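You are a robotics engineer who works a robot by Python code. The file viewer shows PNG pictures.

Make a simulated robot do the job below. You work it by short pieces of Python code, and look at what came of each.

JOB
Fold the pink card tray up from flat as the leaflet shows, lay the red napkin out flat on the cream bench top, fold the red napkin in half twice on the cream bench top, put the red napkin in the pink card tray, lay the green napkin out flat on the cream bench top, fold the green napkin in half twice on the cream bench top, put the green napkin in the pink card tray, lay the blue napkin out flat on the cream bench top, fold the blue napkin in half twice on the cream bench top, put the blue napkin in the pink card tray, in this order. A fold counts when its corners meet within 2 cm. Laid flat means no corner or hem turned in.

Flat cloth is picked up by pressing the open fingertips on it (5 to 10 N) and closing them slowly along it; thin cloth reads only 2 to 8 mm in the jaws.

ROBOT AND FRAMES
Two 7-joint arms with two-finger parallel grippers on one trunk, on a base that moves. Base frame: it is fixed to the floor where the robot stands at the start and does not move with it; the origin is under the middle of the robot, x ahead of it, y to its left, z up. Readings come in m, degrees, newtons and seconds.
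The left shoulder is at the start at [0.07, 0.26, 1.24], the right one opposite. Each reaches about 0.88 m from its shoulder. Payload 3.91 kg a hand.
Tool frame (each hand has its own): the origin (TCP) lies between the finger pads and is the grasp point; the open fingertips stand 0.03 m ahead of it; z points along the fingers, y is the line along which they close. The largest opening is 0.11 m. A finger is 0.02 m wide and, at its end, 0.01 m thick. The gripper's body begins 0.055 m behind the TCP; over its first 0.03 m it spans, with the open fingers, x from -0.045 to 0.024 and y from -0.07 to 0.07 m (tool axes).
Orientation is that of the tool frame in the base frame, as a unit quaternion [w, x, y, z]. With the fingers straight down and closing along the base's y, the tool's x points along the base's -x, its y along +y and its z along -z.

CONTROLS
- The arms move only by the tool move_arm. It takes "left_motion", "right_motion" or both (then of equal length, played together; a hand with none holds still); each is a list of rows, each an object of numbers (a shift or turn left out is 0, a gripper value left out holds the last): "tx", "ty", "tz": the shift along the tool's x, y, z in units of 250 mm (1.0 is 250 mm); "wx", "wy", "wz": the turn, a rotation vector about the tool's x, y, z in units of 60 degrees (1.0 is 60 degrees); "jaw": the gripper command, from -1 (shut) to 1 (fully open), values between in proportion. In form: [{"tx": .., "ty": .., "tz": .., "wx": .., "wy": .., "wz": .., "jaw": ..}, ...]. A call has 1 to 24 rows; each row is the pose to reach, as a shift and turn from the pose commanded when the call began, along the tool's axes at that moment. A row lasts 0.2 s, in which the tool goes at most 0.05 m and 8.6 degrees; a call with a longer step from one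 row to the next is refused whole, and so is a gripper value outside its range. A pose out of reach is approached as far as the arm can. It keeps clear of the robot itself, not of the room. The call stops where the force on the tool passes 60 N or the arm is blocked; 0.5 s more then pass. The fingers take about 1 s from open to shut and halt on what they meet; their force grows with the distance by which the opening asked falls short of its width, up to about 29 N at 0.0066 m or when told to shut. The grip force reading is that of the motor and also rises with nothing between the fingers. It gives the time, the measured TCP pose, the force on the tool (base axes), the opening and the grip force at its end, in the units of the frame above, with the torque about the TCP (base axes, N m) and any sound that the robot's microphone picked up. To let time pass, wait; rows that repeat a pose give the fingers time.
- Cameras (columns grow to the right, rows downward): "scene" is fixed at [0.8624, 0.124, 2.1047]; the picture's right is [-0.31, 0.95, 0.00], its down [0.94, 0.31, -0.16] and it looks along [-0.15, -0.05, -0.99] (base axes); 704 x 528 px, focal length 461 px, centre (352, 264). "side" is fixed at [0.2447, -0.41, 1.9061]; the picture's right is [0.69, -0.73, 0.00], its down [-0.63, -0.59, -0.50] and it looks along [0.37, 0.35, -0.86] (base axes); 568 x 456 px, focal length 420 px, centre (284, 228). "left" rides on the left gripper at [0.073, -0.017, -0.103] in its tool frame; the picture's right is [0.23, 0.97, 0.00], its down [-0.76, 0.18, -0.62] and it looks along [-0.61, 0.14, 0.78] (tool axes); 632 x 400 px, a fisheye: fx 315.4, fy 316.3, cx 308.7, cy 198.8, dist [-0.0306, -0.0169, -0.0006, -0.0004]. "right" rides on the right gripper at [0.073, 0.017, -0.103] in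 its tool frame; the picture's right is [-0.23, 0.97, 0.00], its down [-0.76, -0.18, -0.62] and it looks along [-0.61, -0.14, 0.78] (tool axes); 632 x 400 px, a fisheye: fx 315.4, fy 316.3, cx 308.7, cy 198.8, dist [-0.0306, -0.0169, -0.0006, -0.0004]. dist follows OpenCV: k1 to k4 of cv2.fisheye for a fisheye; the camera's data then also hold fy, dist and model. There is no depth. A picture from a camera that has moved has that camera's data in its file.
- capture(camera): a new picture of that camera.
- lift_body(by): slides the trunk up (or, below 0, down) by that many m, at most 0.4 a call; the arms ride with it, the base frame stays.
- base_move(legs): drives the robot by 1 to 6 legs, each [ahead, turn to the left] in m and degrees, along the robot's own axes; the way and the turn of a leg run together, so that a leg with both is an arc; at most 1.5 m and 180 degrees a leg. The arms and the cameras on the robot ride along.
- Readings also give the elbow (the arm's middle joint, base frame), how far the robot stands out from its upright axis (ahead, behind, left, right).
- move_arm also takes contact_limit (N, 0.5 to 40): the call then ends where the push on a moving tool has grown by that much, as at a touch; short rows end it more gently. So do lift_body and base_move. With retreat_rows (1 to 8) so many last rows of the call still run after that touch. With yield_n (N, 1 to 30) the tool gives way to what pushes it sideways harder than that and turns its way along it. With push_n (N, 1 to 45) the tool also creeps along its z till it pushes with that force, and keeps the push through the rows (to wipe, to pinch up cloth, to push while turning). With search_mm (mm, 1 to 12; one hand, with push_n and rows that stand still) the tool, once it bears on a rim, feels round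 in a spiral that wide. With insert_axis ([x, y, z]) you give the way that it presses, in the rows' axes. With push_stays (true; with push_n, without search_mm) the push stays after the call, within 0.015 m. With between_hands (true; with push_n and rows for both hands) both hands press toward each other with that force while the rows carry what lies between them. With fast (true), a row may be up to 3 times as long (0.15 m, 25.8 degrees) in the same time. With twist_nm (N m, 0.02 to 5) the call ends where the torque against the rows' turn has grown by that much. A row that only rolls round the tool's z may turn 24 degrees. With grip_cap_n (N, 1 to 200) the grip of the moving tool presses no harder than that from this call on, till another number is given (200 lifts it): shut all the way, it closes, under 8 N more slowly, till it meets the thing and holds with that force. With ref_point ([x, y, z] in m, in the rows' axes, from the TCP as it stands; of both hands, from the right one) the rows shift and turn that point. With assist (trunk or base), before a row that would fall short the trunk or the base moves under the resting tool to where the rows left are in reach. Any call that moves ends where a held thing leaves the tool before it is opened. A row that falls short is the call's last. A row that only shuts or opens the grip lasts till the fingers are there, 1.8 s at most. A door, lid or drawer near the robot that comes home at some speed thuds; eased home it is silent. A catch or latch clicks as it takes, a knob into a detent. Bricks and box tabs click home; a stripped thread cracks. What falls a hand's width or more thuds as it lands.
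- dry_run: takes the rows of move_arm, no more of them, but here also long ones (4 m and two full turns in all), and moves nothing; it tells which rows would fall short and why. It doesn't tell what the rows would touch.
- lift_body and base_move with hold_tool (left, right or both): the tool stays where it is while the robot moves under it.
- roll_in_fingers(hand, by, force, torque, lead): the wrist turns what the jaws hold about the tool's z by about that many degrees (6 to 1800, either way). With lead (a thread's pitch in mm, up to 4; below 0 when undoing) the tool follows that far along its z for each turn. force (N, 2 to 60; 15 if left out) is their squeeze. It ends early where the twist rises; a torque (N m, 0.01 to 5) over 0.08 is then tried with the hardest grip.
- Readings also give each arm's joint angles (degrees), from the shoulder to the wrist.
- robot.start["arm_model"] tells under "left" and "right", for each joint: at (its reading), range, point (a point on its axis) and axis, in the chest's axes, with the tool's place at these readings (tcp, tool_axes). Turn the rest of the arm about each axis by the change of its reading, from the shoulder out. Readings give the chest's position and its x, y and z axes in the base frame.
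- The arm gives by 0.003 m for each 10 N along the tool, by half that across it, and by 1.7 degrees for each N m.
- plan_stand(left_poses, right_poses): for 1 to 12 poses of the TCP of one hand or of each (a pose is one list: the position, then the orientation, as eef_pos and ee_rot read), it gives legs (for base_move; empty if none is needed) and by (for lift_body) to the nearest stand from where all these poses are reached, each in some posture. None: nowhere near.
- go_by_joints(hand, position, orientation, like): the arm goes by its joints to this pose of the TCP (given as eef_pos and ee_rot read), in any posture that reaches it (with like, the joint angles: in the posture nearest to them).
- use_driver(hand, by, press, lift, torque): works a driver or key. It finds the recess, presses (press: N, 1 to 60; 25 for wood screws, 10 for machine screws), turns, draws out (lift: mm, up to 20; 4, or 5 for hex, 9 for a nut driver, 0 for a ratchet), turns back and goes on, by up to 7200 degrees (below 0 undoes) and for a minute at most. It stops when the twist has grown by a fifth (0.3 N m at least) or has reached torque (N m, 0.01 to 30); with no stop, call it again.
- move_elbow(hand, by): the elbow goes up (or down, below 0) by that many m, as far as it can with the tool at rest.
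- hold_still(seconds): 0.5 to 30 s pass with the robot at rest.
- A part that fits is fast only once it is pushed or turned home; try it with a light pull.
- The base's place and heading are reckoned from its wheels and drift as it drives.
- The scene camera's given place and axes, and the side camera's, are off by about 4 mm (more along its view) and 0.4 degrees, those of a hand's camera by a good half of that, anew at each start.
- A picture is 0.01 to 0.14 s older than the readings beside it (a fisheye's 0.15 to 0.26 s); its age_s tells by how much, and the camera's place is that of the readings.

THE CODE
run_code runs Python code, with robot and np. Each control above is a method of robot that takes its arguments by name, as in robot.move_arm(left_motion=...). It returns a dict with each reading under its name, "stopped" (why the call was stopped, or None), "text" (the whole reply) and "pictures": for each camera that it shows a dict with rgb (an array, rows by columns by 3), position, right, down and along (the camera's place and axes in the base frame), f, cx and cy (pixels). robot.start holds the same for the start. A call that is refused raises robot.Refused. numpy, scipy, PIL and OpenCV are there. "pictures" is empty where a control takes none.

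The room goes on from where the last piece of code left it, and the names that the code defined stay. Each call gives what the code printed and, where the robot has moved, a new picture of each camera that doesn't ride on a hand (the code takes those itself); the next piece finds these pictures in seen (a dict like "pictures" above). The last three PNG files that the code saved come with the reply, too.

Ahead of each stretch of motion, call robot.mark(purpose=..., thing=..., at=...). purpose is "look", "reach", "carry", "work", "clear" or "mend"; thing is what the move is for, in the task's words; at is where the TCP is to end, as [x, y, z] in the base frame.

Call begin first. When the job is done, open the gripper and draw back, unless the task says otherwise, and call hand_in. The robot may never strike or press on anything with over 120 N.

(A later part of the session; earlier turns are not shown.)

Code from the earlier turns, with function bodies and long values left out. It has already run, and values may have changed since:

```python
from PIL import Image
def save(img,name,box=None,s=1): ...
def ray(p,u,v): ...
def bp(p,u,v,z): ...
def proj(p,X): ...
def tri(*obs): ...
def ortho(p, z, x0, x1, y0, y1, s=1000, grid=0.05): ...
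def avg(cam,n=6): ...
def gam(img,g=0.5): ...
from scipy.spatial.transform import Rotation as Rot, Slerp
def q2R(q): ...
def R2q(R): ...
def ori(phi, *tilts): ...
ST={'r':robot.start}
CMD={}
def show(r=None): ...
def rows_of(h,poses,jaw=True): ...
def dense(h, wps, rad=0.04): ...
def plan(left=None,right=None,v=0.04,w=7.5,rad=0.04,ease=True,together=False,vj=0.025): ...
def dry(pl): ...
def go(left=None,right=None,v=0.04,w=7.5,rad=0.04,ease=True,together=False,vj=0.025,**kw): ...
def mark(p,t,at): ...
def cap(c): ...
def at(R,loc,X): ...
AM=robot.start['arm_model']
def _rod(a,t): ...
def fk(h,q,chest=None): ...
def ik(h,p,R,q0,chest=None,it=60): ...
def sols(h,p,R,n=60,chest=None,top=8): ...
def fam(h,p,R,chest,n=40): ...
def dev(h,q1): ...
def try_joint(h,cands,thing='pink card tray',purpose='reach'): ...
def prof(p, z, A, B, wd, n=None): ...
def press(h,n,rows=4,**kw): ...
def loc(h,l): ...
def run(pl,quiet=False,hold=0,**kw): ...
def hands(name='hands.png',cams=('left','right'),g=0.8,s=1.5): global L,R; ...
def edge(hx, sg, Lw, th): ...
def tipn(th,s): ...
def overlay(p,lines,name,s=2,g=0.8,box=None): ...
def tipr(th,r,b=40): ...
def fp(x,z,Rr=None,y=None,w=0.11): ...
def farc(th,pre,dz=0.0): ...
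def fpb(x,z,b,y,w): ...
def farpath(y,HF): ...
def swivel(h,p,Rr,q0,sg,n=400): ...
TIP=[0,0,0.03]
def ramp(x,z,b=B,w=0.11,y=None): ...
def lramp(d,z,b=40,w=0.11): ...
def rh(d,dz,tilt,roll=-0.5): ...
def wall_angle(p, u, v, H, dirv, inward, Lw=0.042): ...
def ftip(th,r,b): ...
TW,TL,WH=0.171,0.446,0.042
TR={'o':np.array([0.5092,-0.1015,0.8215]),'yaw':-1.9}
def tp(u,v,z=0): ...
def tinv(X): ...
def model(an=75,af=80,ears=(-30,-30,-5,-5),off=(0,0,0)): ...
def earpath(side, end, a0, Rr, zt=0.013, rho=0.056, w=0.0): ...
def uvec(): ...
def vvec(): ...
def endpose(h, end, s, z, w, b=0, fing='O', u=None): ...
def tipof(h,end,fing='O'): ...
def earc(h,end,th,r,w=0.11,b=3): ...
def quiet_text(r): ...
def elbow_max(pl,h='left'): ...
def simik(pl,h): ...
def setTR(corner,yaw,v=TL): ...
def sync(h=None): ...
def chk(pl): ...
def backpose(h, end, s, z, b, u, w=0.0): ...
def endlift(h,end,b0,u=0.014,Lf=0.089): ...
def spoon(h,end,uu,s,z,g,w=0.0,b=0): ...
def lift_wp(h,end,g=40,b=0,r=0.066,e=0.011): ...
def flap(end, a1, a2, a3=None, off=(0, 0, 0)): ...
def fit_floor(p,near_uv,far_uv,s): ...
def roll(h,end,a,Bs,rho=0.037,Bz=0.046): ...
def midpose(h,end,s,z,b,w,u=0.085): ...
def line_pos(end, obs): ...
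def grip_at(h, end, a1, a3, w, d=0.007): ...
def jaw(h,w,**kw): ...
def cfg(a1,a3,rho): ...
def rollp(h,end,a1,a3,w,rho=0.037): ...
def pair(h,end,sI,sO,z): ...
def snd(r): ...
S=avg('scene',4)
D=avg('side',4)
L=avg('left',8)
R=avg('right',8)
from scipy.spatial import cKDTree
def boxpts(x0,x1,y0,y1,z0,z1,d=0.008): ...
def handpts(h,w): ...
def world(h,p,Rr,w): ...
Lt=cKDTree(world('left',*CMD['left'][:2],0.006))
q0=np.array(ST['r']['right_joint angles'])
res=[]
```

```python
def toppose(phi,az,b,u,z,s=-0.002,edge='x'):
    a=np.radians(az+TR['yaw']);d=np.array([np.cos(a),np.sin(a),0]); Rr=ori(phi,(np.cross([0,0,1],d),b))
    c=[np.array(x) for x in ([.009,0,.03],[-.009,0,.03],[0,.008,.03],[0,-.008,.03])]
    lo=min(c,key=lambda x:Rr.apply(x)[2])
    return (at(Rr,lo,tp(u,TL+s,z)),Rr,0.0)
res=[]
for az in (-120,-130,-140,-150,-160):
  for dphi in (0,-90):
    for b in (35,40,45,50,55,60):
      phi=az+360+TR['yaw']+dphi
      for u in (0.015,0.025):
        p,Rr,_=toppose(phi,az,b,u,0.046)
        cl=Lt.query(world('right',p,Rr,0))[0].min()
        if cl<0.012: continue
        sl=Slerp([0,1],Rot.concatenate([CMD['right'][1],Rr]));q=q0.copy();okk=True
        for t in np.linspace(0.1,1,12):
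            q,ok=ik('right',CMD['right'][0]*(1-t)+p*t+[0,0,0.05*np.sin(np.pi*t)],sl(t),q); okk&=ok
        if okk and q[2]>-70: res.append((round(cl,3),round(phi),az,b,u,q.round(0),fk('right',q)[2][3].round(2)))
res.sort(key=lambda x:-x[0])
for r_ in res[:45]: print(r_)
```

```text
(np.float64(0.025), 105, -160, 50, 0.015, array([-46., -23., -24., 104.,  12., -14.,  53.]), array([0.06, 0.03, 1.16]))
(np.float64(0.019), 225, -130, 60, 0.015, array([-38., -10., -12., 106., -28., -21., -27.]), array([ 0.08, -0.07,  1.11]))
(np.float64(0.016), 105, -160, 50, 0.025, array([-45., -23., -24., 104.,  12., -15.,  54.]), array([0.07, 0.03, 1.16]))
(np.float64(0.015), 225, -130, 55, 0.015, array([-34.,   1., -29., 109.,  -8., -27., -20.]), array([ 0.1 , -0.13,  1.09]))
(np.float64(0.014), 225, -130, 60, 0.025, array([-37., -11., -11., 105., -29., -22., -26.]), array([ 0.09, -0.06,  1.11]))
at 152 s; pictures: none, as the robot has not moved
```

```python
sync('right'); CMD['right'][2]=0.11
for (phi,az,b,u) in ((225,-130,57,0.02),(150,-150,50,0.02),(200,-135,52,0.02)):
    f1=toppose(phi,az,b,u,0.056)
    p0,R0,_=CMD['right']
    sl=Slerp([0,1],Rot.concatenate([R0,f1[1]]))
    wp=[(p0+[0,0.02,0.06],sl(0.12),0.08),(f1[0]+[-0.02,-0.07,0.025],f1[1],0.0),f1]
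    pl=plan(right=wp)
    print(phi,simik(pl,'right')[1],min(Lt.query(world('right',*x))[0].min() for x in pl['right']),'lowest',min(tinv(world('right',*x)[np.argmin(world('right',*x)[:,2])])[2] for x in pl['right'][3:]))
    dry(pl)
```

```text
225 [ -11.  -23.   33.  130.   84. -106. -172.] 0.011622276223225893 lowest 0.05023930221869233
dry(14): right hand would fall short: row 5, 6, 7, 8, 9, 10, 11, 12, 13, 14 (row 5: the arm can't take that pose from this posture; short by 0.023 m and 7.0 degrees; another posture of the arm reaches the last pose; with assist the robot looks for a place from which the rows are in reach)
150 [-33.  -2. -48. 108.  31. -26.  30.] 0.014976666463272451 lowest 0.05033702773679449
dry(12): right hand would fall short: row 5, 6, 7, 8, 9, 10, 11, 12 (row 5: the arm would meet the robot's body; short by 0.031 m and 7.0 degrees; another posture of the arm reaches the last pose; with assist the robot looks for a place from which the rows are in reach)
200 [ -12.  -23.   23.  132.   84.  -94. -172.] 0.01095757698184907 lowest 0.05258304869081942
dry(12): right hand would fall short: row 5, 6, 7, 8, 9, 10, 11, 12 (row 5: the arm would meet the robot's body; short by 0.03 m and 7.0 degrees; another posture of the arm reaches the last pose; with assist the robot looks for a place from which the rows are in reach)
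at 152 s; pictures: scene, side
```

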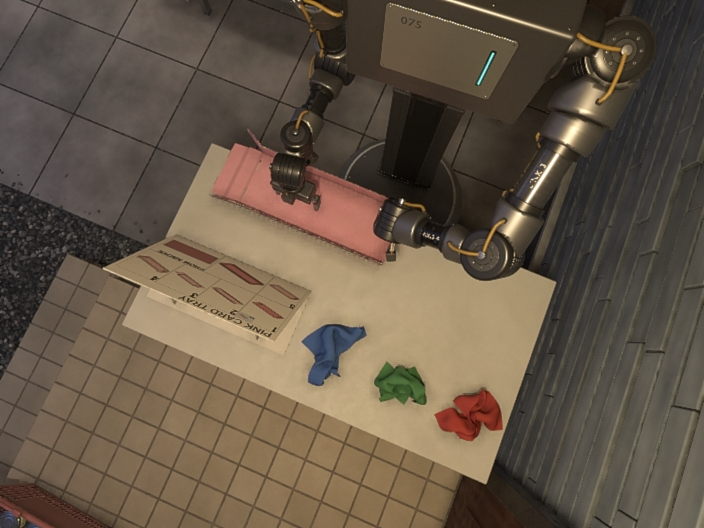

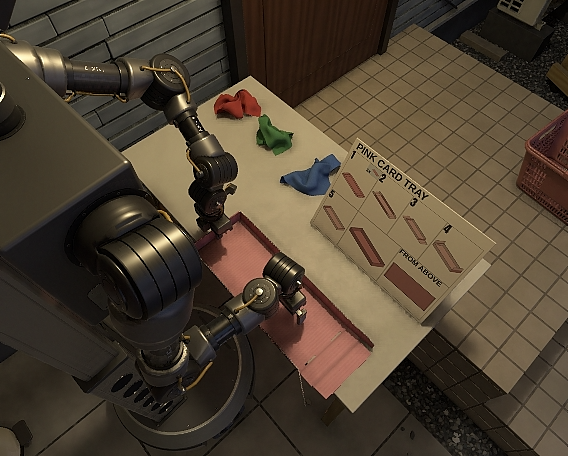

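```python
def dryq(pl):
    N=len(next(iter(pl.values()))); idx=np.unique(np.linspace(0,N-1,min(N,24)).round().astype(int))
    return robot.dry_run(**{h+'_motion':rows_of(h,[pl[h][i] for i in idx]) for h in pl})['text']
import time
t0=time.time()
for phi,az,b in ((175,-90,40),(175,-110,40),(175,-120,40),(175,-130,40),(175,-120,55),(175,-130,55),(160,-110,45),(145,-120,45),(190,-120,50),(175,-100,60)):
    f1=toppose(phi,az,b,0.02,0.056); p0,R0,_=CMD['right']
    sl=Slerp([0,1],Rot.concatenate([R0,f1[1]]))
    wp=[(p0+[0,0.02,0.06],sl(0.15),0.08),(f1[0]+[0,-0.07,0.015],f1[1],0.0),f1]
    pl=plan(right=wp); W_=world('right',*toppose(phi,az,b,0.02,0.046))
    print(phi,az,b,simik(pl,'right')[1],[round(Lt.query(W_-uvec()*du)[0].min(),3) for du in (0,0.02,0.04)],dryq(pl)[:170])
print(time.time()-t0)
```

```text
175 -90 40 [-16. -23. -12. 107.  84. -98. -79.] [np.float64(0.001), np.float64(0.004), np.float64(0.015)] right hand would fall short: row 3, 4, 5, 6, 7, 8, 9, 10 (row 3: the arm would meet the robot's body; short by 0.032 m and 6.0 degrees; another posture of the arm reaches
175 -110 40 [ -20.  -23.  -12.  118.   84.  -97. -100.] [np.float64(0.002), np.float64(0.014), np.float64(0.034)] right hand would fall short: row 6, 7, 8, 9, 10 (row 6: the arm would meet the robot's body; short by 0.039 m and 6.0 degrees; another posture of the arm reaches the last
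175 -120 40 [ -21.  -23.   -8.  120.   84.  -98. -123.] [np.float64(0.005), np.float64(0.023), np.float64(0.042)] right hand would fall short: row 5, 6, 7, 8, 9, 10 (row 5: the arm would meet the robot's body; short by 0.019 m and 3.0 degrees; another posture of the arm reaches the l
175 -130 40 [-41. -23. -15. 114.  -8. -51.   2.] [np.float64(0.012), np.float64(0.031), np.float64(0.051)] right hand would fall short: row 5, 6, 7, 8, 9, 10, 11 (row 5: the arm would meet the robot's body; short by 0.012 m and 2.0 degrees; another posture of the arm reaches t
175 -120 55 [ -15.  -23.   21.  117.   84. -107. -134.] [np.float64(0.014), np.float64(0.033), np.float64(0.052)] right hand would fall short: row 5, 6, 7, 8, 9, 10, 11, 12 (row 5: the arm would meet the robot's body; short by 0.03 m and 7.0 degrees; another posture of the arm reache
175 -130 55 [ -14.  -23.   26.  124.   84. -103. -147.] [np.float64(0.025), np.float64(0.042), np.float64(0.06)] right hand would fall short: row 5, 6, 7, 8, 9, 10, 11, 12 (row 5: the arm would meet the robot's body; short by 0.03 m and 7.0 degrees; another posture of the arm reache
160 -110 45 [-18. -23.   0. 117.  84. -99. -89.] [np.float64(0.002), np.float64(0.006), np.float64(0.025)] right hand would fall short: row 4, 5, 6, 7, 8, 9, 10, 11 (row 4: the arm would meet the robot's body; short by 0.021 m and 4.0 degrees; another posture of the arm reache
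145 -120 45 [-20. -23.   2. 123.  84. -97. -87.] [np.float64(0.004), np.float64(0.006), np.float64(0.024)] right hand would fall short: row 6, 7, 8, 9, 10, 11 (row 6: the arm would meet the robot's body; short by 0.033 m and 7.0 degrees; another posture of the arm reaches the 
190 -120 50 [ -14.  -23.   17.  120.   84.  -99. -144.] [np.float64(0.006), np.float64(0.017), np.float64(0.035)] right hand would fall short: row 5, 6, 7, 8, 9, 10, 11 (row 5: the arm would meet the robot's body; short by 0.032 m and 7.0 degrees; another posture of the arm reaches t
175 -100 60 [ -13.  -23.   14.  104.   84. -115. -110.] [np.float64(0.002), np.float64(0.01), np.float64(0.029)] right hand would fall short: row 3, 4, 5, 6, 7, 8, 9, 10, 11, 12 (row 3: the arm would meet the robot's body; short by 0.019 m and 6.0 degrees; another posture of the arm
12.677951097488403
at 152 s; pictures: scene, side
```

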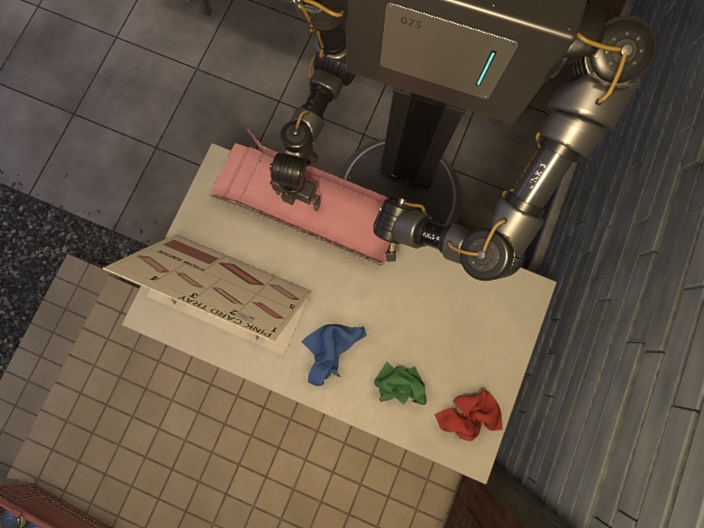

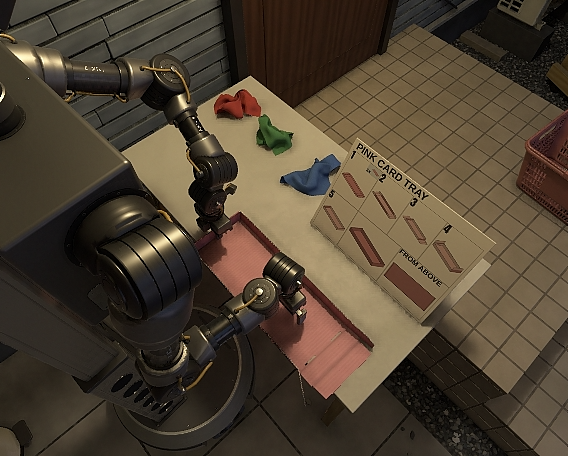

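```python
def jpath(h,q0,q1,n=14,bump=None,w0=None,w1=None):
    out=[]
    for t in np.linspace(0,1,n+1)[1:]:
        q=q0+(q1-q0)*t; p,Rm,_,_=fk(h,q)
        out.append((p,Rot.from_matrix(Rm),w0+(w1-w0)*t))
    return out
qc=np.array(ST['r']['right_joint angles'])
for phi,az,b in ((175,-120,55),(175,-130,50),(200,-125,55),(225,-130,57),(160,-130,50)):
    f1=toppose(phi,az,b,0.02,0.06)
    q1,ok=ik('right',f1[0],f1[1],np.array([-25,15,-55,105,20,-30,10.]))
    print(phi,az,b,ok,q1.round(0),fk('right',q1)[2][3].round(2))
    Q=swivel('right',f1[0],f1[1],q1,-1,40)
    for q in Q[::10]: 
        P_=jpath('right',qc,q,8,None,0.11,0)
        print('    ',q.round(0),fk('right',q)[2][3].round(2),[tinv(x[0]).round(2).tolist() for x in P_[1:7:2]])
```

```text
175 -120 55 True [-22.  15. -43. 112.  -8. -31.  54.] [ 0.17 -0.22  1.07]
     [-22.  15. -43. 112.  -8. -31.  54.] [ 0.17 -0.22  1.07] [[0.12, 0.21, 0.03], [0.11, 0.29, 0.04], [0.07, 0.36, 0.06]]
     [-15.  21. -56. 112.   3. -31.  60.] [ 0.21 -0.25  1.07] [[0.13, 0.22, 0.04], [0.13, 0.3, 0.05], [0.09, 0.38, 0.07]]
     [ -6.  25. -69. 112.  13. -31.  65.] [ 0.26 -0.27  1.07] [[0.15, 0.23, 0.05], [0.15, 0.32, 0.07], [0.09, 0.39, 0.08]]
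     [  3.  28. -83. 111.  23. -32.  70.] [ 0.31 -0.29  1.07] [[0.16, 0.25, 0.06], [0.16, 0.35, 0.08], [0.1, 0.41, 0.09]]
     [ 12.  28. -97. 111.  32. -34.  74.] [ 0.36 -0.29  1.08] [[0.17, 0.27, 0.07], [0.17, 0.38, 0.1], [0.1, 0.44, 0.1]]
175 -130 50 True [-25.  11. -48. 113.  11. -37.  36.] [ 0.15 -0.18  1.07]
     [-25.  11. -48. 113.  11. -37.  36.] [ 0.15 -0.18  1.07] [[0.11, 0.22, 0.03], [0.1, 0.3, 0.04], [0.06, 0.37, 0.06]]
     [-17.  16. -60. 113.  21. -38.  42.] [ 0.19 -0.22  1.06] [[0.12, 0.23, 0.04], [0.12, 0.31, 0.05], [0.07, 0.38, 0.07]]
     [ -8.  20. -74. 112.  31. -39.  47.] [ 0.24 -0.24  1.06] [[0.14, 0.24, 0.05], [0.13, 0.33, 0.06], [0.08, 0.4, 0.08]]
     [  1.  22. -88. 112.  40. -41.  53.] [ 0.3  -0.25  1.06] [[0.15, 0.26, 0.06], [0.14, 0.36, 0.08], [0.09, 0.42, 0.09]]
     [  11.   22. -101.  111.   49.  -44.   58.] [ 0.35 -0.25  1.06] [[0.16, 0.28, 0.07], [0.15, 0.39, 0.1], [0.09, 0.44, 0.1]]
200 -125 55 True [-18.  18. -52. 112.   6. -31.  26.] [ 0.19 -0.23  1.07]
     [-18.  18. -52. 112.   6. -31.  26.] [ 0.19 -0.23  1.07] [[0.12, 0.22, 0.04], [0.12, 0.3, 0.05], [0.08, 0.37, 0.06]]
     [-10.  23. -66. 112.  16. -32.  31.] [ 0.23 -0.26  1.06] [[0.14, 0.23, 0.04], [0.14, 0.31, 0.06], [0.09, 0.38, 0.07]]
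     [ -1.  26. -79. 111.  26. -33.  36.] [ 0.28 -0.28  1.07] [[0.15, 0.25, 0.05], [0.15, 0.34, 0.08], [0.1, 0.4, 0.09]]
     [  8.  27. -93. 111.  36. -34.  41.] [ 0.33 -0.28  1.07] [[0.16, 0.27, 0.07], [0.16, 0.37, 0.09], [0.1, 0.43, 0.1]]
     [  17.   25. -107.  110.   45.  -36.   46.] [ 0.38 -0.28  1.08] [[0.17, 0.29, 0.08], [0.16, 0.4, 0.11], [0.1, 0.45, 0.11]]
225 -130 57 True [-18.  19. -60. 110.  18. -27.  -5.] [ 0.19 -0.23  1.07]
     [-18.  19. -60. 110.  18. -27.  -5.] [ 0.19 -0.23  1.07] [[0.13, 0.23, 0.04], [0.12, 0.31, 0.05], [0.08, 0.38, 0.06]]
     [ -9.  22. -73. 110.  28. -28.  -0.] [ 0.24 -0.25  1.06] [[0.14, 0.24, 0.04], [0.14, 0.33, 0.06], [0.09, 0.39, 0.07]]
     [ -0.  24. -87. 109.  39. -30.   5.] [ 0.29 -0.26  1.06] [[0.15, 0.26, 0.05], [0.15, 0.35, 0.08], [0.09, 0.42, 0.09]]
     [   9.   24. -100.  109.   48.  -33.    9.] [ 0.34 -0.26  1.07] [[0.16, 0.28, 0.06], [0.16, 0.38, 0.09], [0.09, 0.44, 0.1]]
     [  18.   22. -114.  108.   58.  -36.   14.] [ 0.38 -0.25  1.07] [[0.17, 0.3, 0.08], [0.16, 0.42, 0.11], [0.09, 0.46, 0.11]]
160 -130 50 True [-28.   8. -42. 113.   6. -37.  48.] [ 0.13 -0.16  1.07]
     [-28.   8. -42. 113.   6. -37.  48.] [ 0.13 -0.16  1.07] [[0.1, 0.22, 0.03], [0.09, 0.29, 0.04], [0.06, 0.37, 0.05]]
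     [-20.  14. -55. 113.  16. -38.  54.] [ 0.17 -0.2   1.06] [[0.12, 0.22, 0.03], [0.11, 0.3, 0.05], [0.07, 0.38, 0.06]]
     [-12.  19. -68. 113.  26. -39.  60.] [ 0.22 -0.23  1.06] [[0.13, 0.24, 0.04], [0.13, 0.32, 0.06], [0.08, 0.39, 0.07]]
     [ -3.  22. -81. 112.  36. -41.  65.] [ 0.27 -0.25  1.06] [[0.14, 0.25, 0.05], [0.14, 0.34, 0.07], [0.09, 0.41, 0.08]]
     [  7.  22. -95. 112.  45. -43.  71.] [ 0.33 -0.25  1.06] [[0.16, 0.27, 0.06], [0.15, 0.37, 0.09], [0.09, 0.43, 0.1]]
at 152 s; pictures: none, as the robot has not moved
```

```python
f1=toppose(225,-130,57,0.022,0.056)
q1,ok=ik('right',f1[0],f1[1],np.array([-9,22,-73,110,28,-28,0.]))
P_=jpath('right',qc,q1,4,None,0.11,0)
wp=[(CMD['right'][0]+[0.005,0.005,0.03],None,None),(P_[0][0]+[0,0,0.05],P_[0][1],0.07),(P_[1][0]+[-0.01,-0.005,0.04],P_[1][1],0.02),(P_[2][0]+[-0.02,-0.01,0.015],P_[2][1],0.0),f1]
pl=plan(right=wp)
print(simik(pl,'right'),[round(Lt.query(world('right',*x))[0].min(),3) for x in pl['right']],'lowest',[round(world('right',*x)[:,2].min()-0.8215,3) for x in pl['right']])
print(dryq(pl))
```

```text
(array([-0.12, -0.12, -0.12, -0.13, -0.16, -0.21, -0.27, -0.27, -0.27, -0.26, -0.26, -0.26, -0.26]), array([ -7.,  23., -75., 109.,  30., -28.,   1.])) [np.float64(0.141), np.float64(0.125), np.float64(0.107), np.float64(0.086), np.float64(0.066), np.float64(0.04), np.float64(0.017), np.float64(0.003), np.float64(0.002), np.float64(0.001), np.float64(0.003), np.float64(0.005), np.float64(0.012)] lowest [np.float64(0.019), np.float64(0.035), np.float64(0.044), np.float64(0.054), np.float64(0.06), np.float64(0.064), np.float64(0.065), np.float64(0.064), np.float64(0.061), np.float64(0.058), np.float64(0.056), np.float64(0.055), np.float64(0.05)]
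every row is in reach
at 152 s; pictures: scene, side
```

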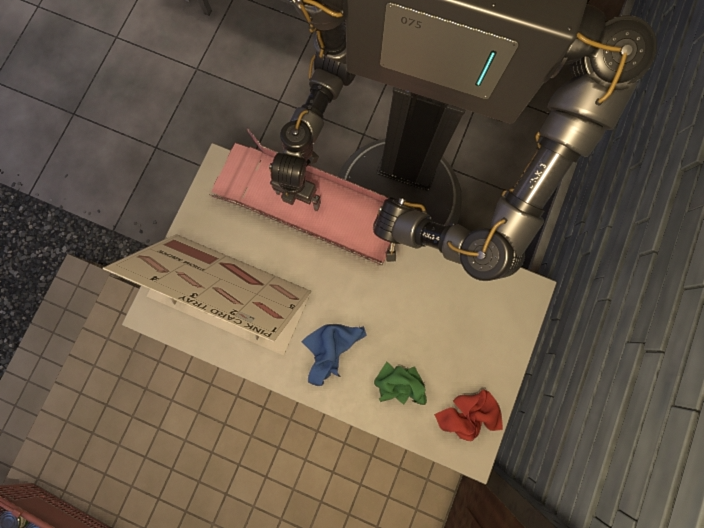

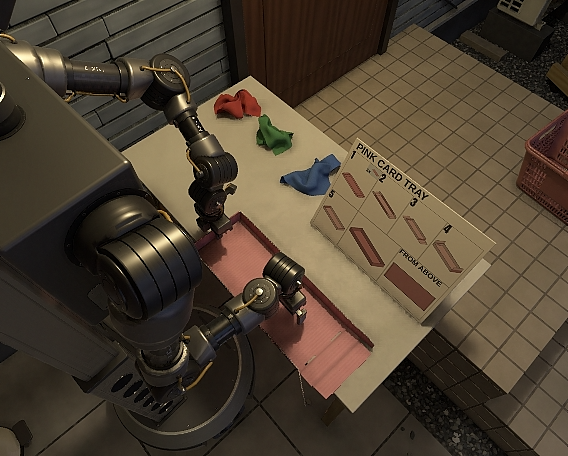

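```python
f1=toppose(222,-133,57,0.02,0.056)
wp=[(CMD['right'][0]+[0.005,0.005,0.03],None,None),(P_[0][0]+[0,0,0.05],P_[0][1],0.07),(P_[1][0]+[-0.025,-0.02,0.035],P_[1][1],0.02),(f1[0]+[0.0,-0.07,0.015],Slerp([0,1],Rot.concatenate([P_[2][1],f1[1]]))(0.5),0.0),f1]
pl=plan(right=wp)
cl=[round(Lt.query(world('right',*x))[0].min(),3) for x in pl['right']]
print(simik(pl,'right'),cl,'lowest',[round(world('right',*x)[:,2].min()-0.8215,3) for x in pl['right']])
t=dryq(pl);print(t)
if 'every row' in t and min(cl)>0.011:
    mark('reach','pink card tray',f1[0]); run(pl)
    hands('h.png')
```

```text
(array([-0.12, -0.12, -0.12, -0.13, -0.16, -0.23, -0.26, -0.27, -0.27, -0.27, -0.26, -0.24, -0.23]), array([-17.,  18., -62., 109.,  24., -26.,  -6.])) [np.float64(0.14), np.float64(0.124), np.float64(0.105), np.float64(0.083), np.float64(0.064), np.float64(0.043), np.float64(0.026), np.float64(0.013), np.float64(0.007), np.float64(0.003), np.float64(0.006), np.float64(0.011), np.float64(0.013)] lowest [np.float64(0.02), np.float64(0.036), np.float64(0.046), np.float64(0.055), np.float64(0.06), np.float64(0.061), np.float64(0.063), np.float64(0.064), np.float64(0.066), np.float64(0.067), np.float64(0.063), np.float64(0.055), np.float64(0.05)]
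every row is in reach
at 152 s; pictures: scene, side
```

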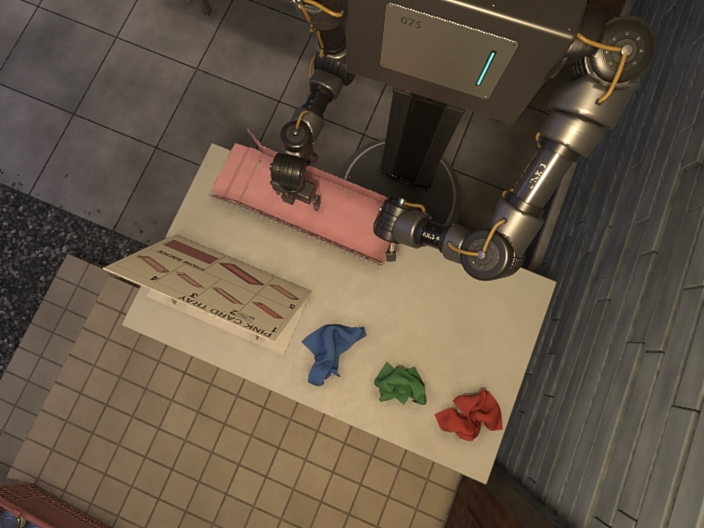

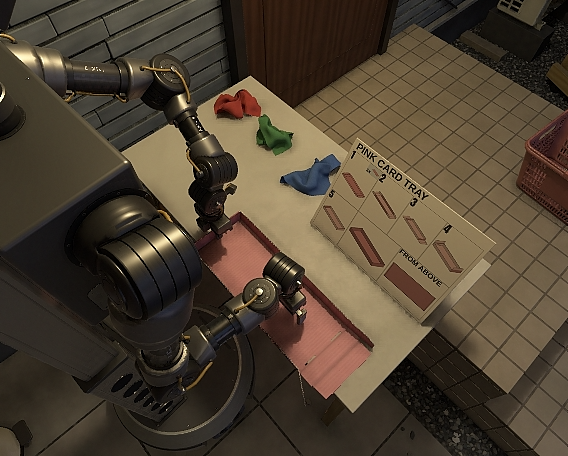

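```python
best=None
for dx in (-0.01,-0.02,-0.03):
  for dz in (0.0,0.006):
    wp=[(CMD['right'][0]+[0.005,0.005,0.03],None,None),(P_[0][0]+[0,0,0.05],P_[0][1],0.07),(P_[1][0]+[-0.025,-0.035,0.03],P_[1][1],0.02),(f1[0]+[dx,-0.075,dz],Slerp([0,1],Rot.concatenate([P_[2][1],f1[1]]))(0.6),0.0),f1]
    pl=plan(right=wp)
    cl=[round(Lt.query(world('right',*x))[0].min(),3) for x in pl['right']]
    lo=[round(world('right',*x)[:,2].min()-0.8215,3) for x in pl['right']]
    t=dryq(pl);print(dx,dz,simik(pl,'right')[1],min(cl),min(lo[4:]),t[:90])
    if 'every row' in t and min(cl)>0.011 and min(lo[4:])>0.048 and best is None: best=pl
if best:
    mark('reach','pink card tray',f1[0]); run(best)
    hands('h.png')
```

```text
-0.01 0.0 [-25.  12. -49. 109.  12. -25. -11.] 0.012 0.05 every row is in reach
-0.01 0.006 [-25.  12. -49. 109.  12. -25. -11.] 0.008 0.05 every row is in reach
-0.02 0.0 [-25.  12. -49. 109.  12. -25. -11.] 0.013 0.05 every row is in reach
-0.02 0.006 [-25.  12. -49. 109.  12. -25. -11.] 0.011 0.05 every row is in reach
-0.03 0.0 [-25.  12. -49. 109.  12. -25. -11.] 0.013 0.05 every row is in reach
-0.03 0.006 [-25.  12. -49. 109.  12. -25. -11.] 0.013 0.05 every row is in reach
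t 156.1 stopped None {}
left [0.5478 0.143  0.8518] z [ 0.006  0.036 -0.999] phi -5.0 F [-1.4, 6.9, 20.6] w 0.0064 g 13.4 
    q [62.0, -2.9, -121.7, 88.8, -61.7, -27.5, -0.9] el [0.6217, 0.3305, 1.2299]
right [0.4627 0.1329 0.8943] z [ 0.616  0.564 -0.55 ] phi -138.5 F [0.6, -0.4, -0.3] w 0.0 g 22.1 
    q [-26.3, 11.5, -46.9, 107.9, 9.9, -23.7, -11.4] el [0.1401, -0.1907, 1.0765]
at 156 s; pictures: scene, side, h.png
```

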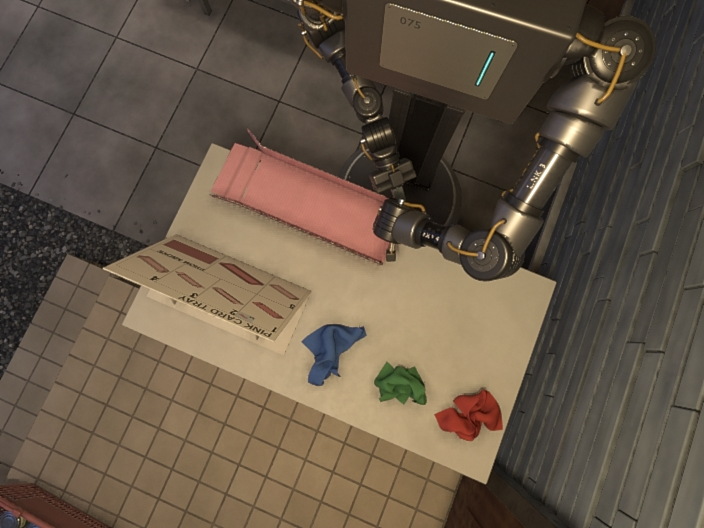

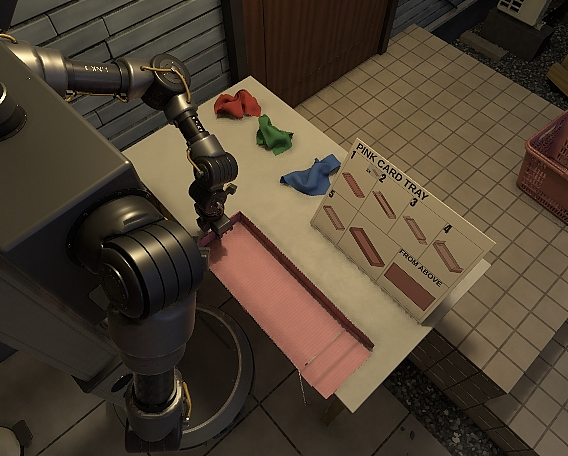

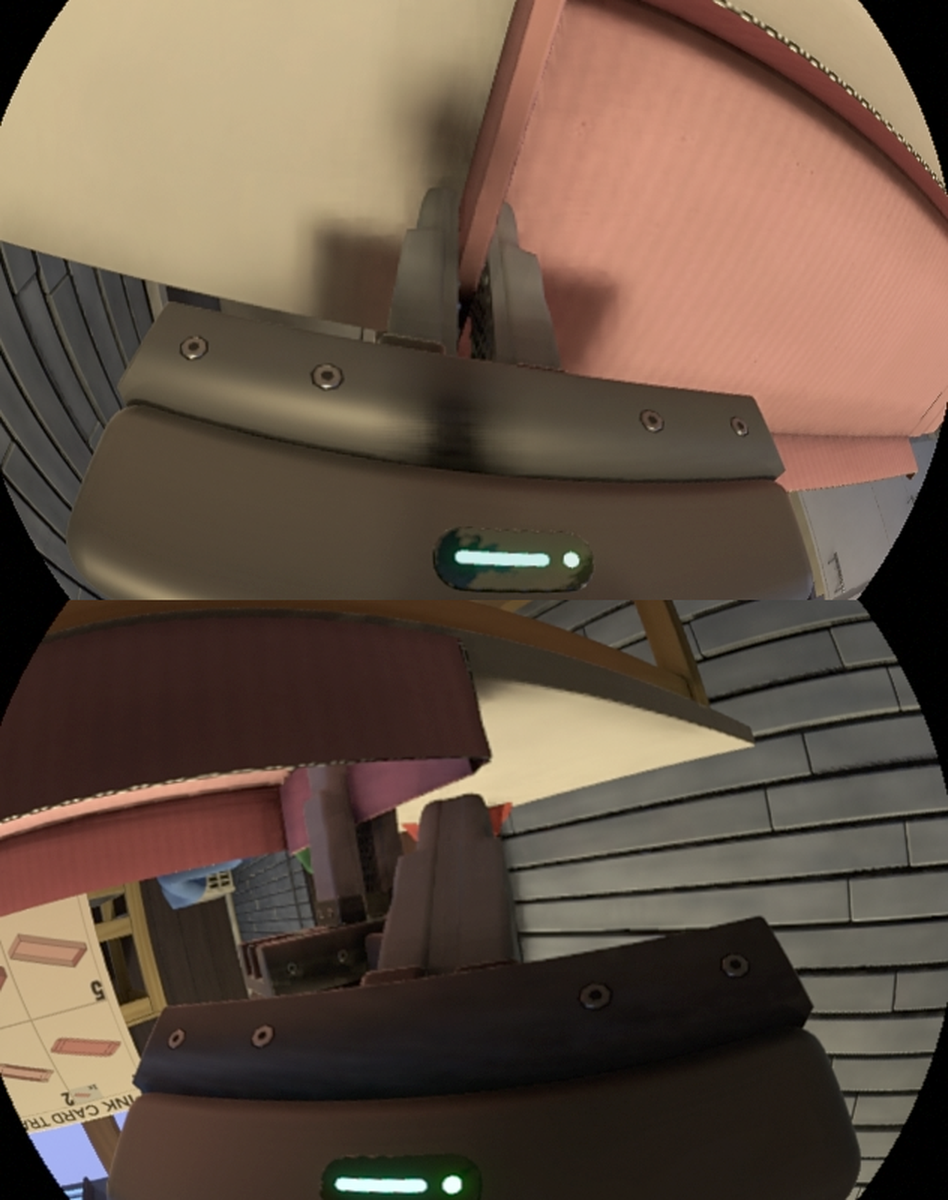

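```python
R=avg('right',8)
im=Image.fromarray(gam(R['rgb'],0.55)).crop((170,10,360,190)).resize((1140,1080),Image.LANCZOS).rotate(180);im.save('a.png')
for X in (tp(0,TL,0.044),tp(0,TL,0.0),tp(0,TL-0.005,0.044),tp(0.02,TL-0.002,0.044),tp(0.075,TL-0.005,0.044),tp(TW,TL-0.005,0.044),loc('right',[0.009,0,0.03])):
    u_=np.array(proj(R,X)).ravel(); print(tinv(X).round(3),u_.round(1),((360-u_[0])*6).round(),((190-u_[1])*6).round())
```

```text
[0.    0.446 0.044] [327.  112.2] 198.0 467.0
[0.    0.446 0.   ] [307.7  27.8] 314.0 973.0
[-0.     0.441  0.044] [319.  112.4] 246.0 466.0
[0.02  0.444 0.044] [296.8 123.2] 379.0 401.0
[0.075 0.441 0.044] [240.6 146.4] 716.0 262.0
[0.171 0.441 0.044] [193.1 169.3] 1001.0 124.0
[0.014 0.442 0.049] [302.4 130.2] 346.0 359.0
at 156 s; pictures: a.png
```

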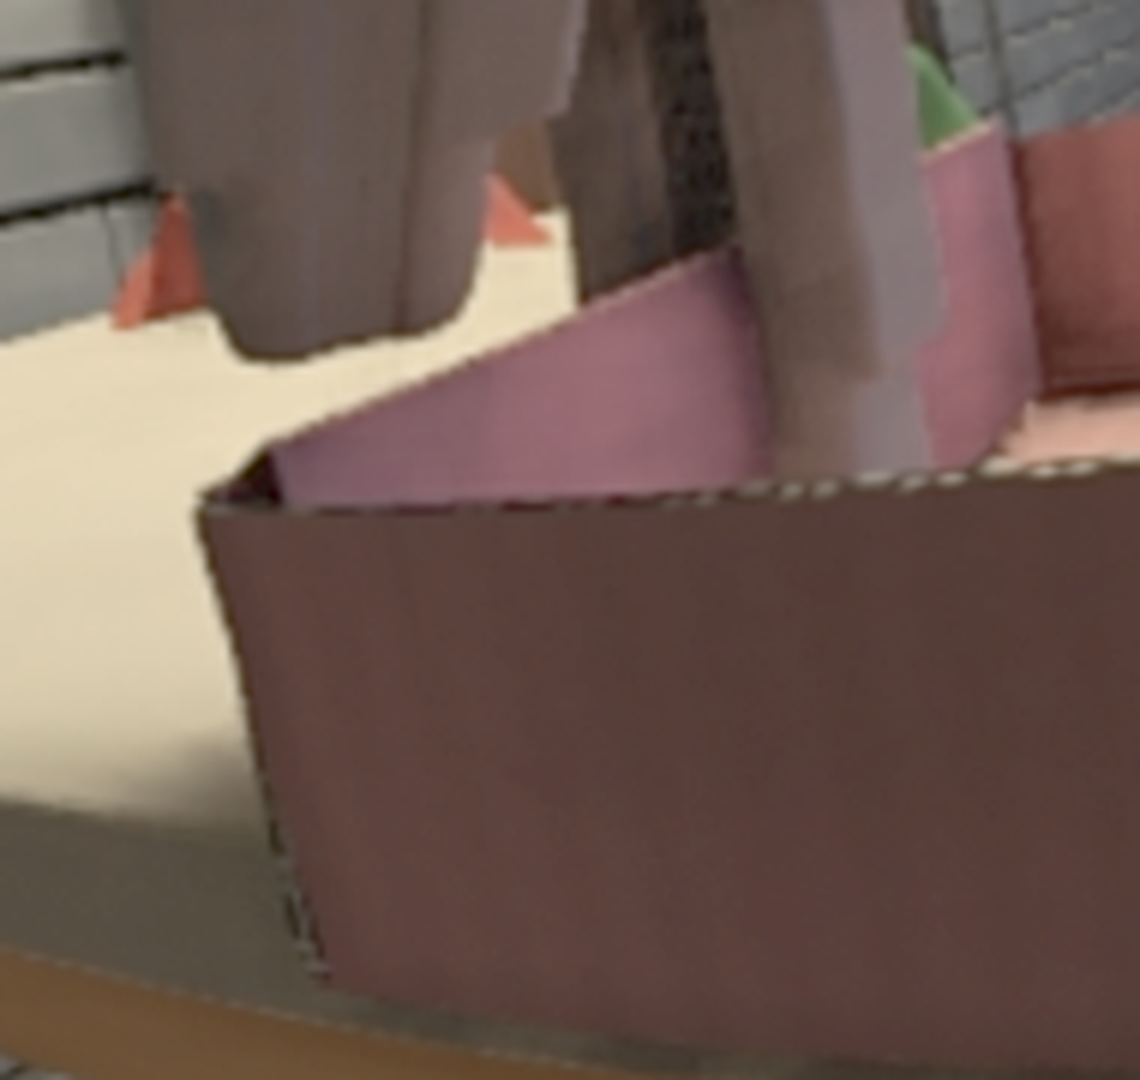

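```python
dn=[float(x) for x in CMD['right'][1].inv().apply([0,0,-1])]
mark('work','pink card tray',CMD['right'][0]+[0,0,-0.01])
r=press('right',22,rows=9,insert_axis=dn); print(snd(r)); show()
print(tinv(loc('right',[0.009,0,0.03])))
R=avg('right',8)
im=Image.fromarray(gam(R['rgb'],0.55)).crop((170,10,360,190)).resize((1140,1080),Image.LANCZOS).rotate(180);im.save('a.png')
```

```text
>> stops so far: 2, the hardest at 84 N
[]
t 158.1 stopped None {}
left [0.5478 0.1428 0.8518] z [ 0.006  0.036 -0.999] phi -4.9 F [1.0, 6.4, 19.9] w 0.0064 g 14.1 
    q [62.0, -2.9, -121.7, 88.6, -61.7, -27.4, -1.1] el [0.6217, 0.3305, 1.2299]
right [0.4642 0.1349 0.889 ] z [ 0.626  0.575 -0.527] phi -138.6 F [-0.9, -2.4, 22.6] w 0.0 g 22.4 
    q [-26.0, 11.7, -46.8, 106.2, 9.4, -20.6, -10.5] el [0.1451, -0.1932, 1.0747]
[0.0161 0.4444 0.044 ]
at 158 s; pictures: scene, side, a.png
```

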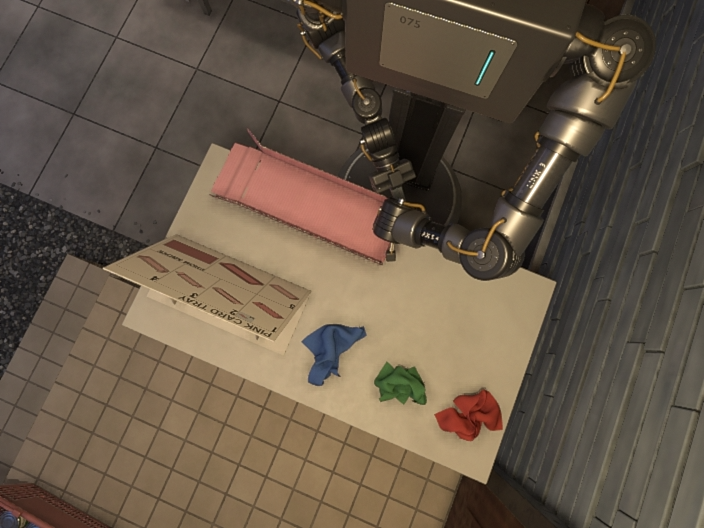

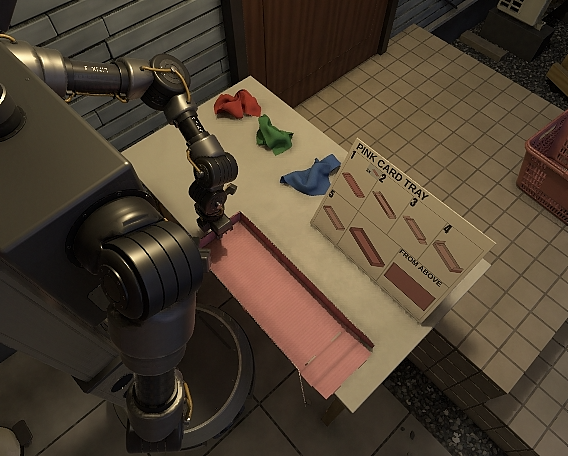

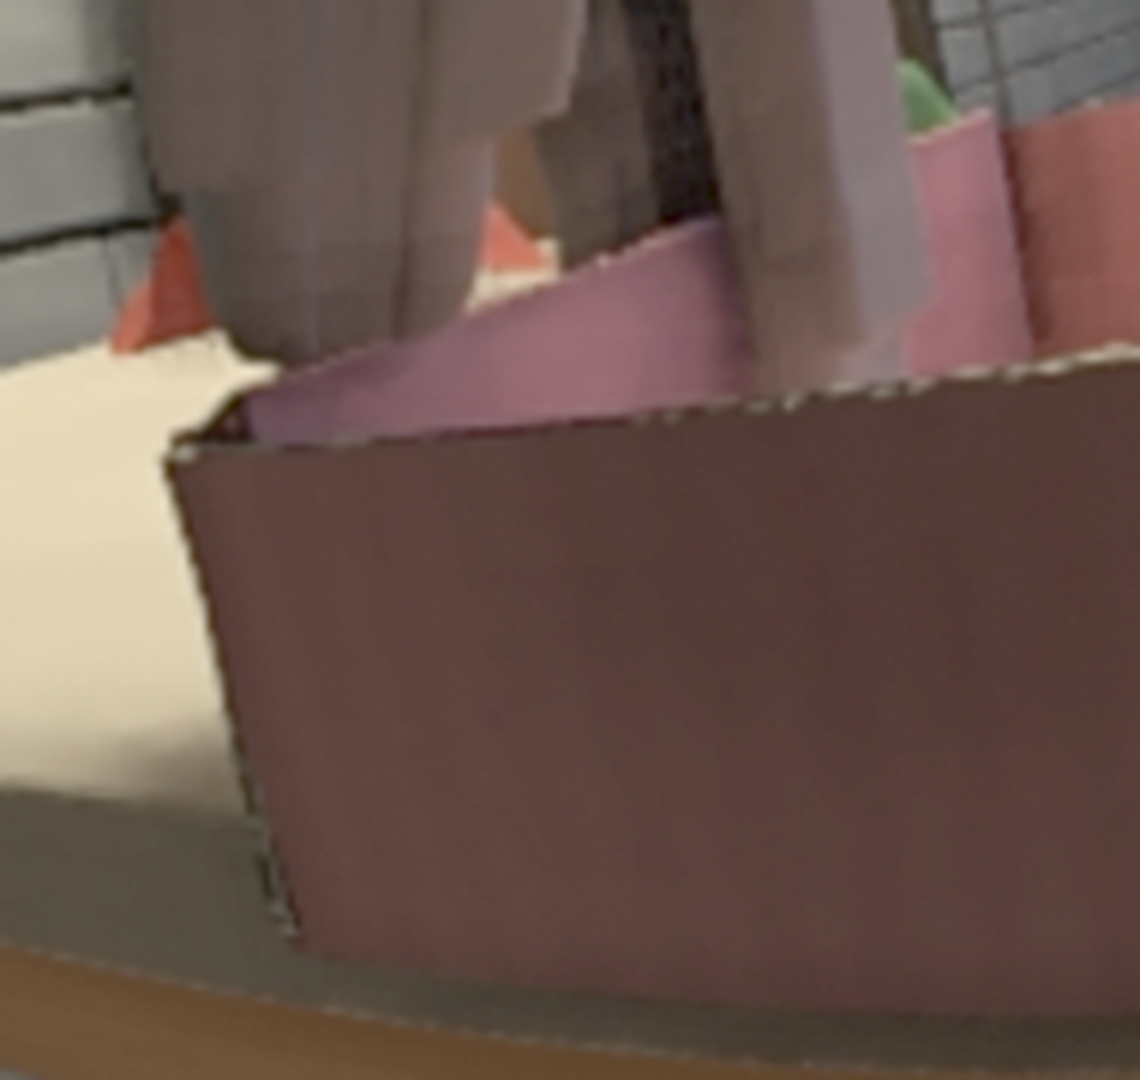

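```python
def sync2(h):
    # commanded pose = measured pose minus the arm's give
    r=ST['r'];Rr=q2R(r[h+'_ee_rot']);F=np.array(r[h+'_contact_force']);T=np.array(r[h+'_wrist_torque']);z=Rr.apply([0,0,1])
    Fa=(F@z)*z
    CMD[h]=[np.array(r[h+'_eef_pos'])-0.0003*Fa-0.00015*(F-Fa),Rot.from_rotvec(-np.radians(1.7)*T)*Rr,CMD[h][2]]
sync2('left');sync2('right');print(CMD['left'][0],CMD['left'][1].apply([0,0,1]),CMD['right'][0])
Rn=ori(TR['yaw'],(uvec(),7))
print(Rn.apply([0,0,1]))
pn=np.array(ST['r']['left_eef_pos'])+[0,0,0.004]+vvec()*0.0003
mark('work','pink card tray',pn)
pl=plan(left=[(CMD['left'][0]+[0,0,0.007],None,None),(pn,Rn,0.0)],v=0.004,w=1.2)
r=run(pl,hold=2,grip_cap_n=20); print(snd(r),ST['r']['left_wrist_torque'],tipof('left',1,'O'),tipof('left',1,'I'))
def corner():
    global R
    R=avg('right',6)
    Image.fromarray(gam(R['rgb'],0.55)).crop((170,10,360,190)).resize((1140,1080),Image.LANCZOS).rotate(180).save('a.png')
corner()
```

```text
[0.5477 0.1419 0.8459] [ 0.0076  0.0497 -0.9987] [0.4656 0.1365 0.8845]
[ 0.0109  0.1214 -0.9925]
t 160.0 stopped None {}
left [0.548  0.1426 0.8549] z [ 0.016  0.099 -0.995] phi -5.2 F [-0.4, -1.7, -0.6] w 0.0086 g 18.5 
    q [62.0, -5.5, -121.9, 87.1, -66.0, -26.8, 2.1] el [0.6166, 0.3116, 1.2313]
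right [0.4641 0.1346 0.8887] z [ 0.622  0.576 -0.53 ] phi -138.8 F [-2.0, -2.2, 19.6] w 0.0 g 21.9 
    q [-26.1, 11.6, -46.9, 106.3, 9.4, -20.9, -10.6] el [0.1425, -0.1943, 1.0747]
[] [-0.86, -0.31, 0.05] [0.0852 0.0055 0.004 ] [ 0.0852 -0.003   0.0031]
at 160 s; pictures: scene, side, a.png
```

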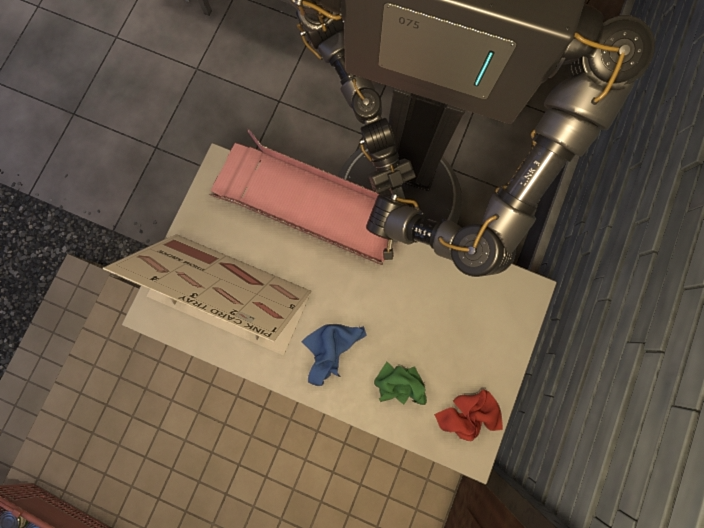

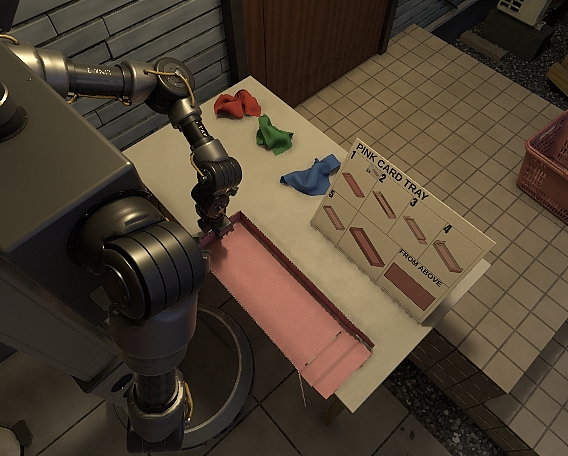

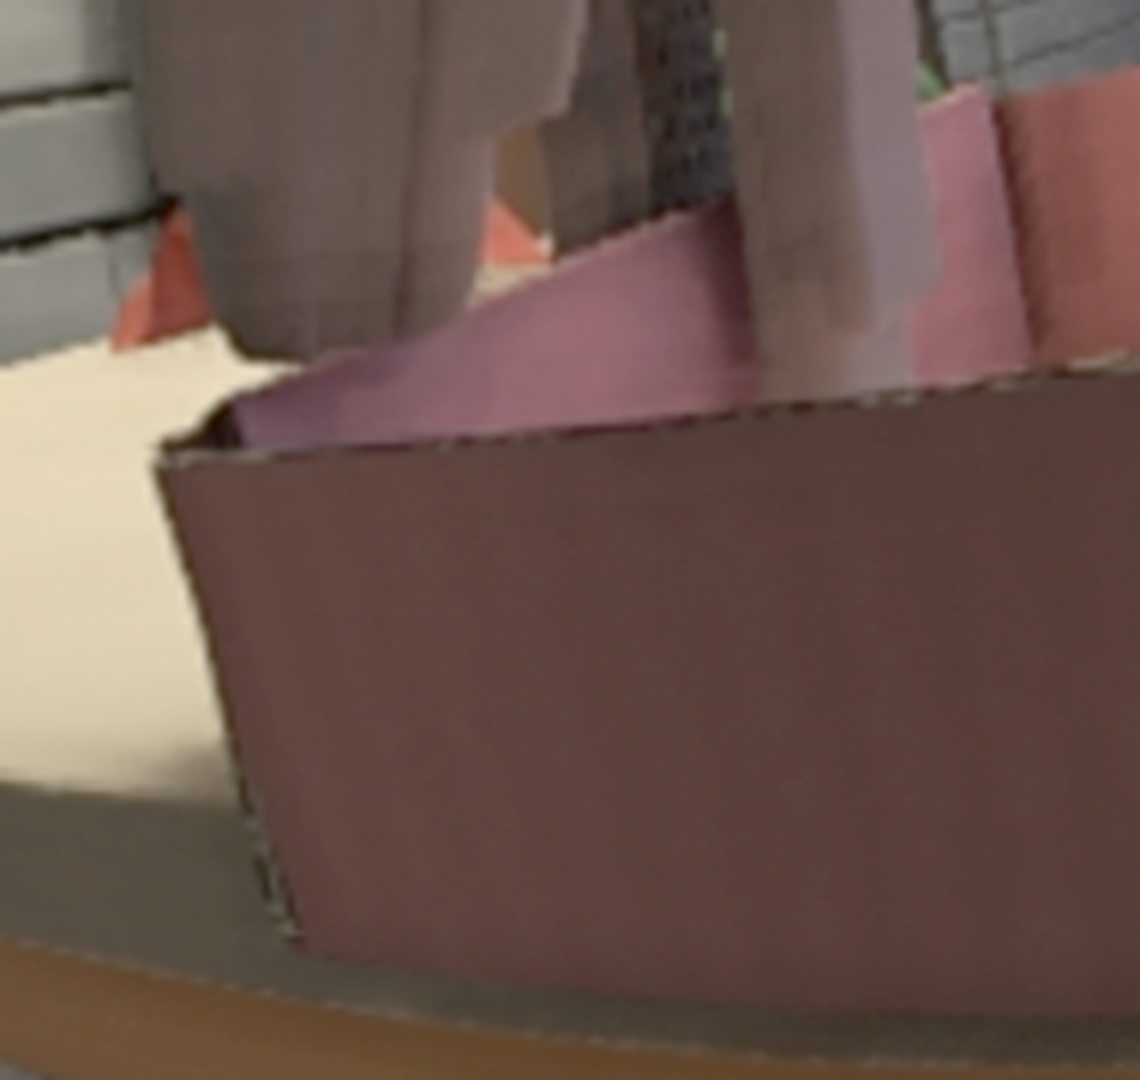

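```python
L=avg('left',8)
save(gam(L['rgb'],0.7),'b.png',(270,0,430,200),6)
print(tinv(L['position']))
D=avg('side',8); save(gam(D['rgb'],0.6),'c.png',(185,195,265,275),12)
S=avg('scene',8); save(gam(S['rgb'],0.6),'d.png',(335,170,425,280),9)
```

```text
[0.1573 0.4506 0.1381]
at 160 s; pictures: b.png, c.png, d.png
```

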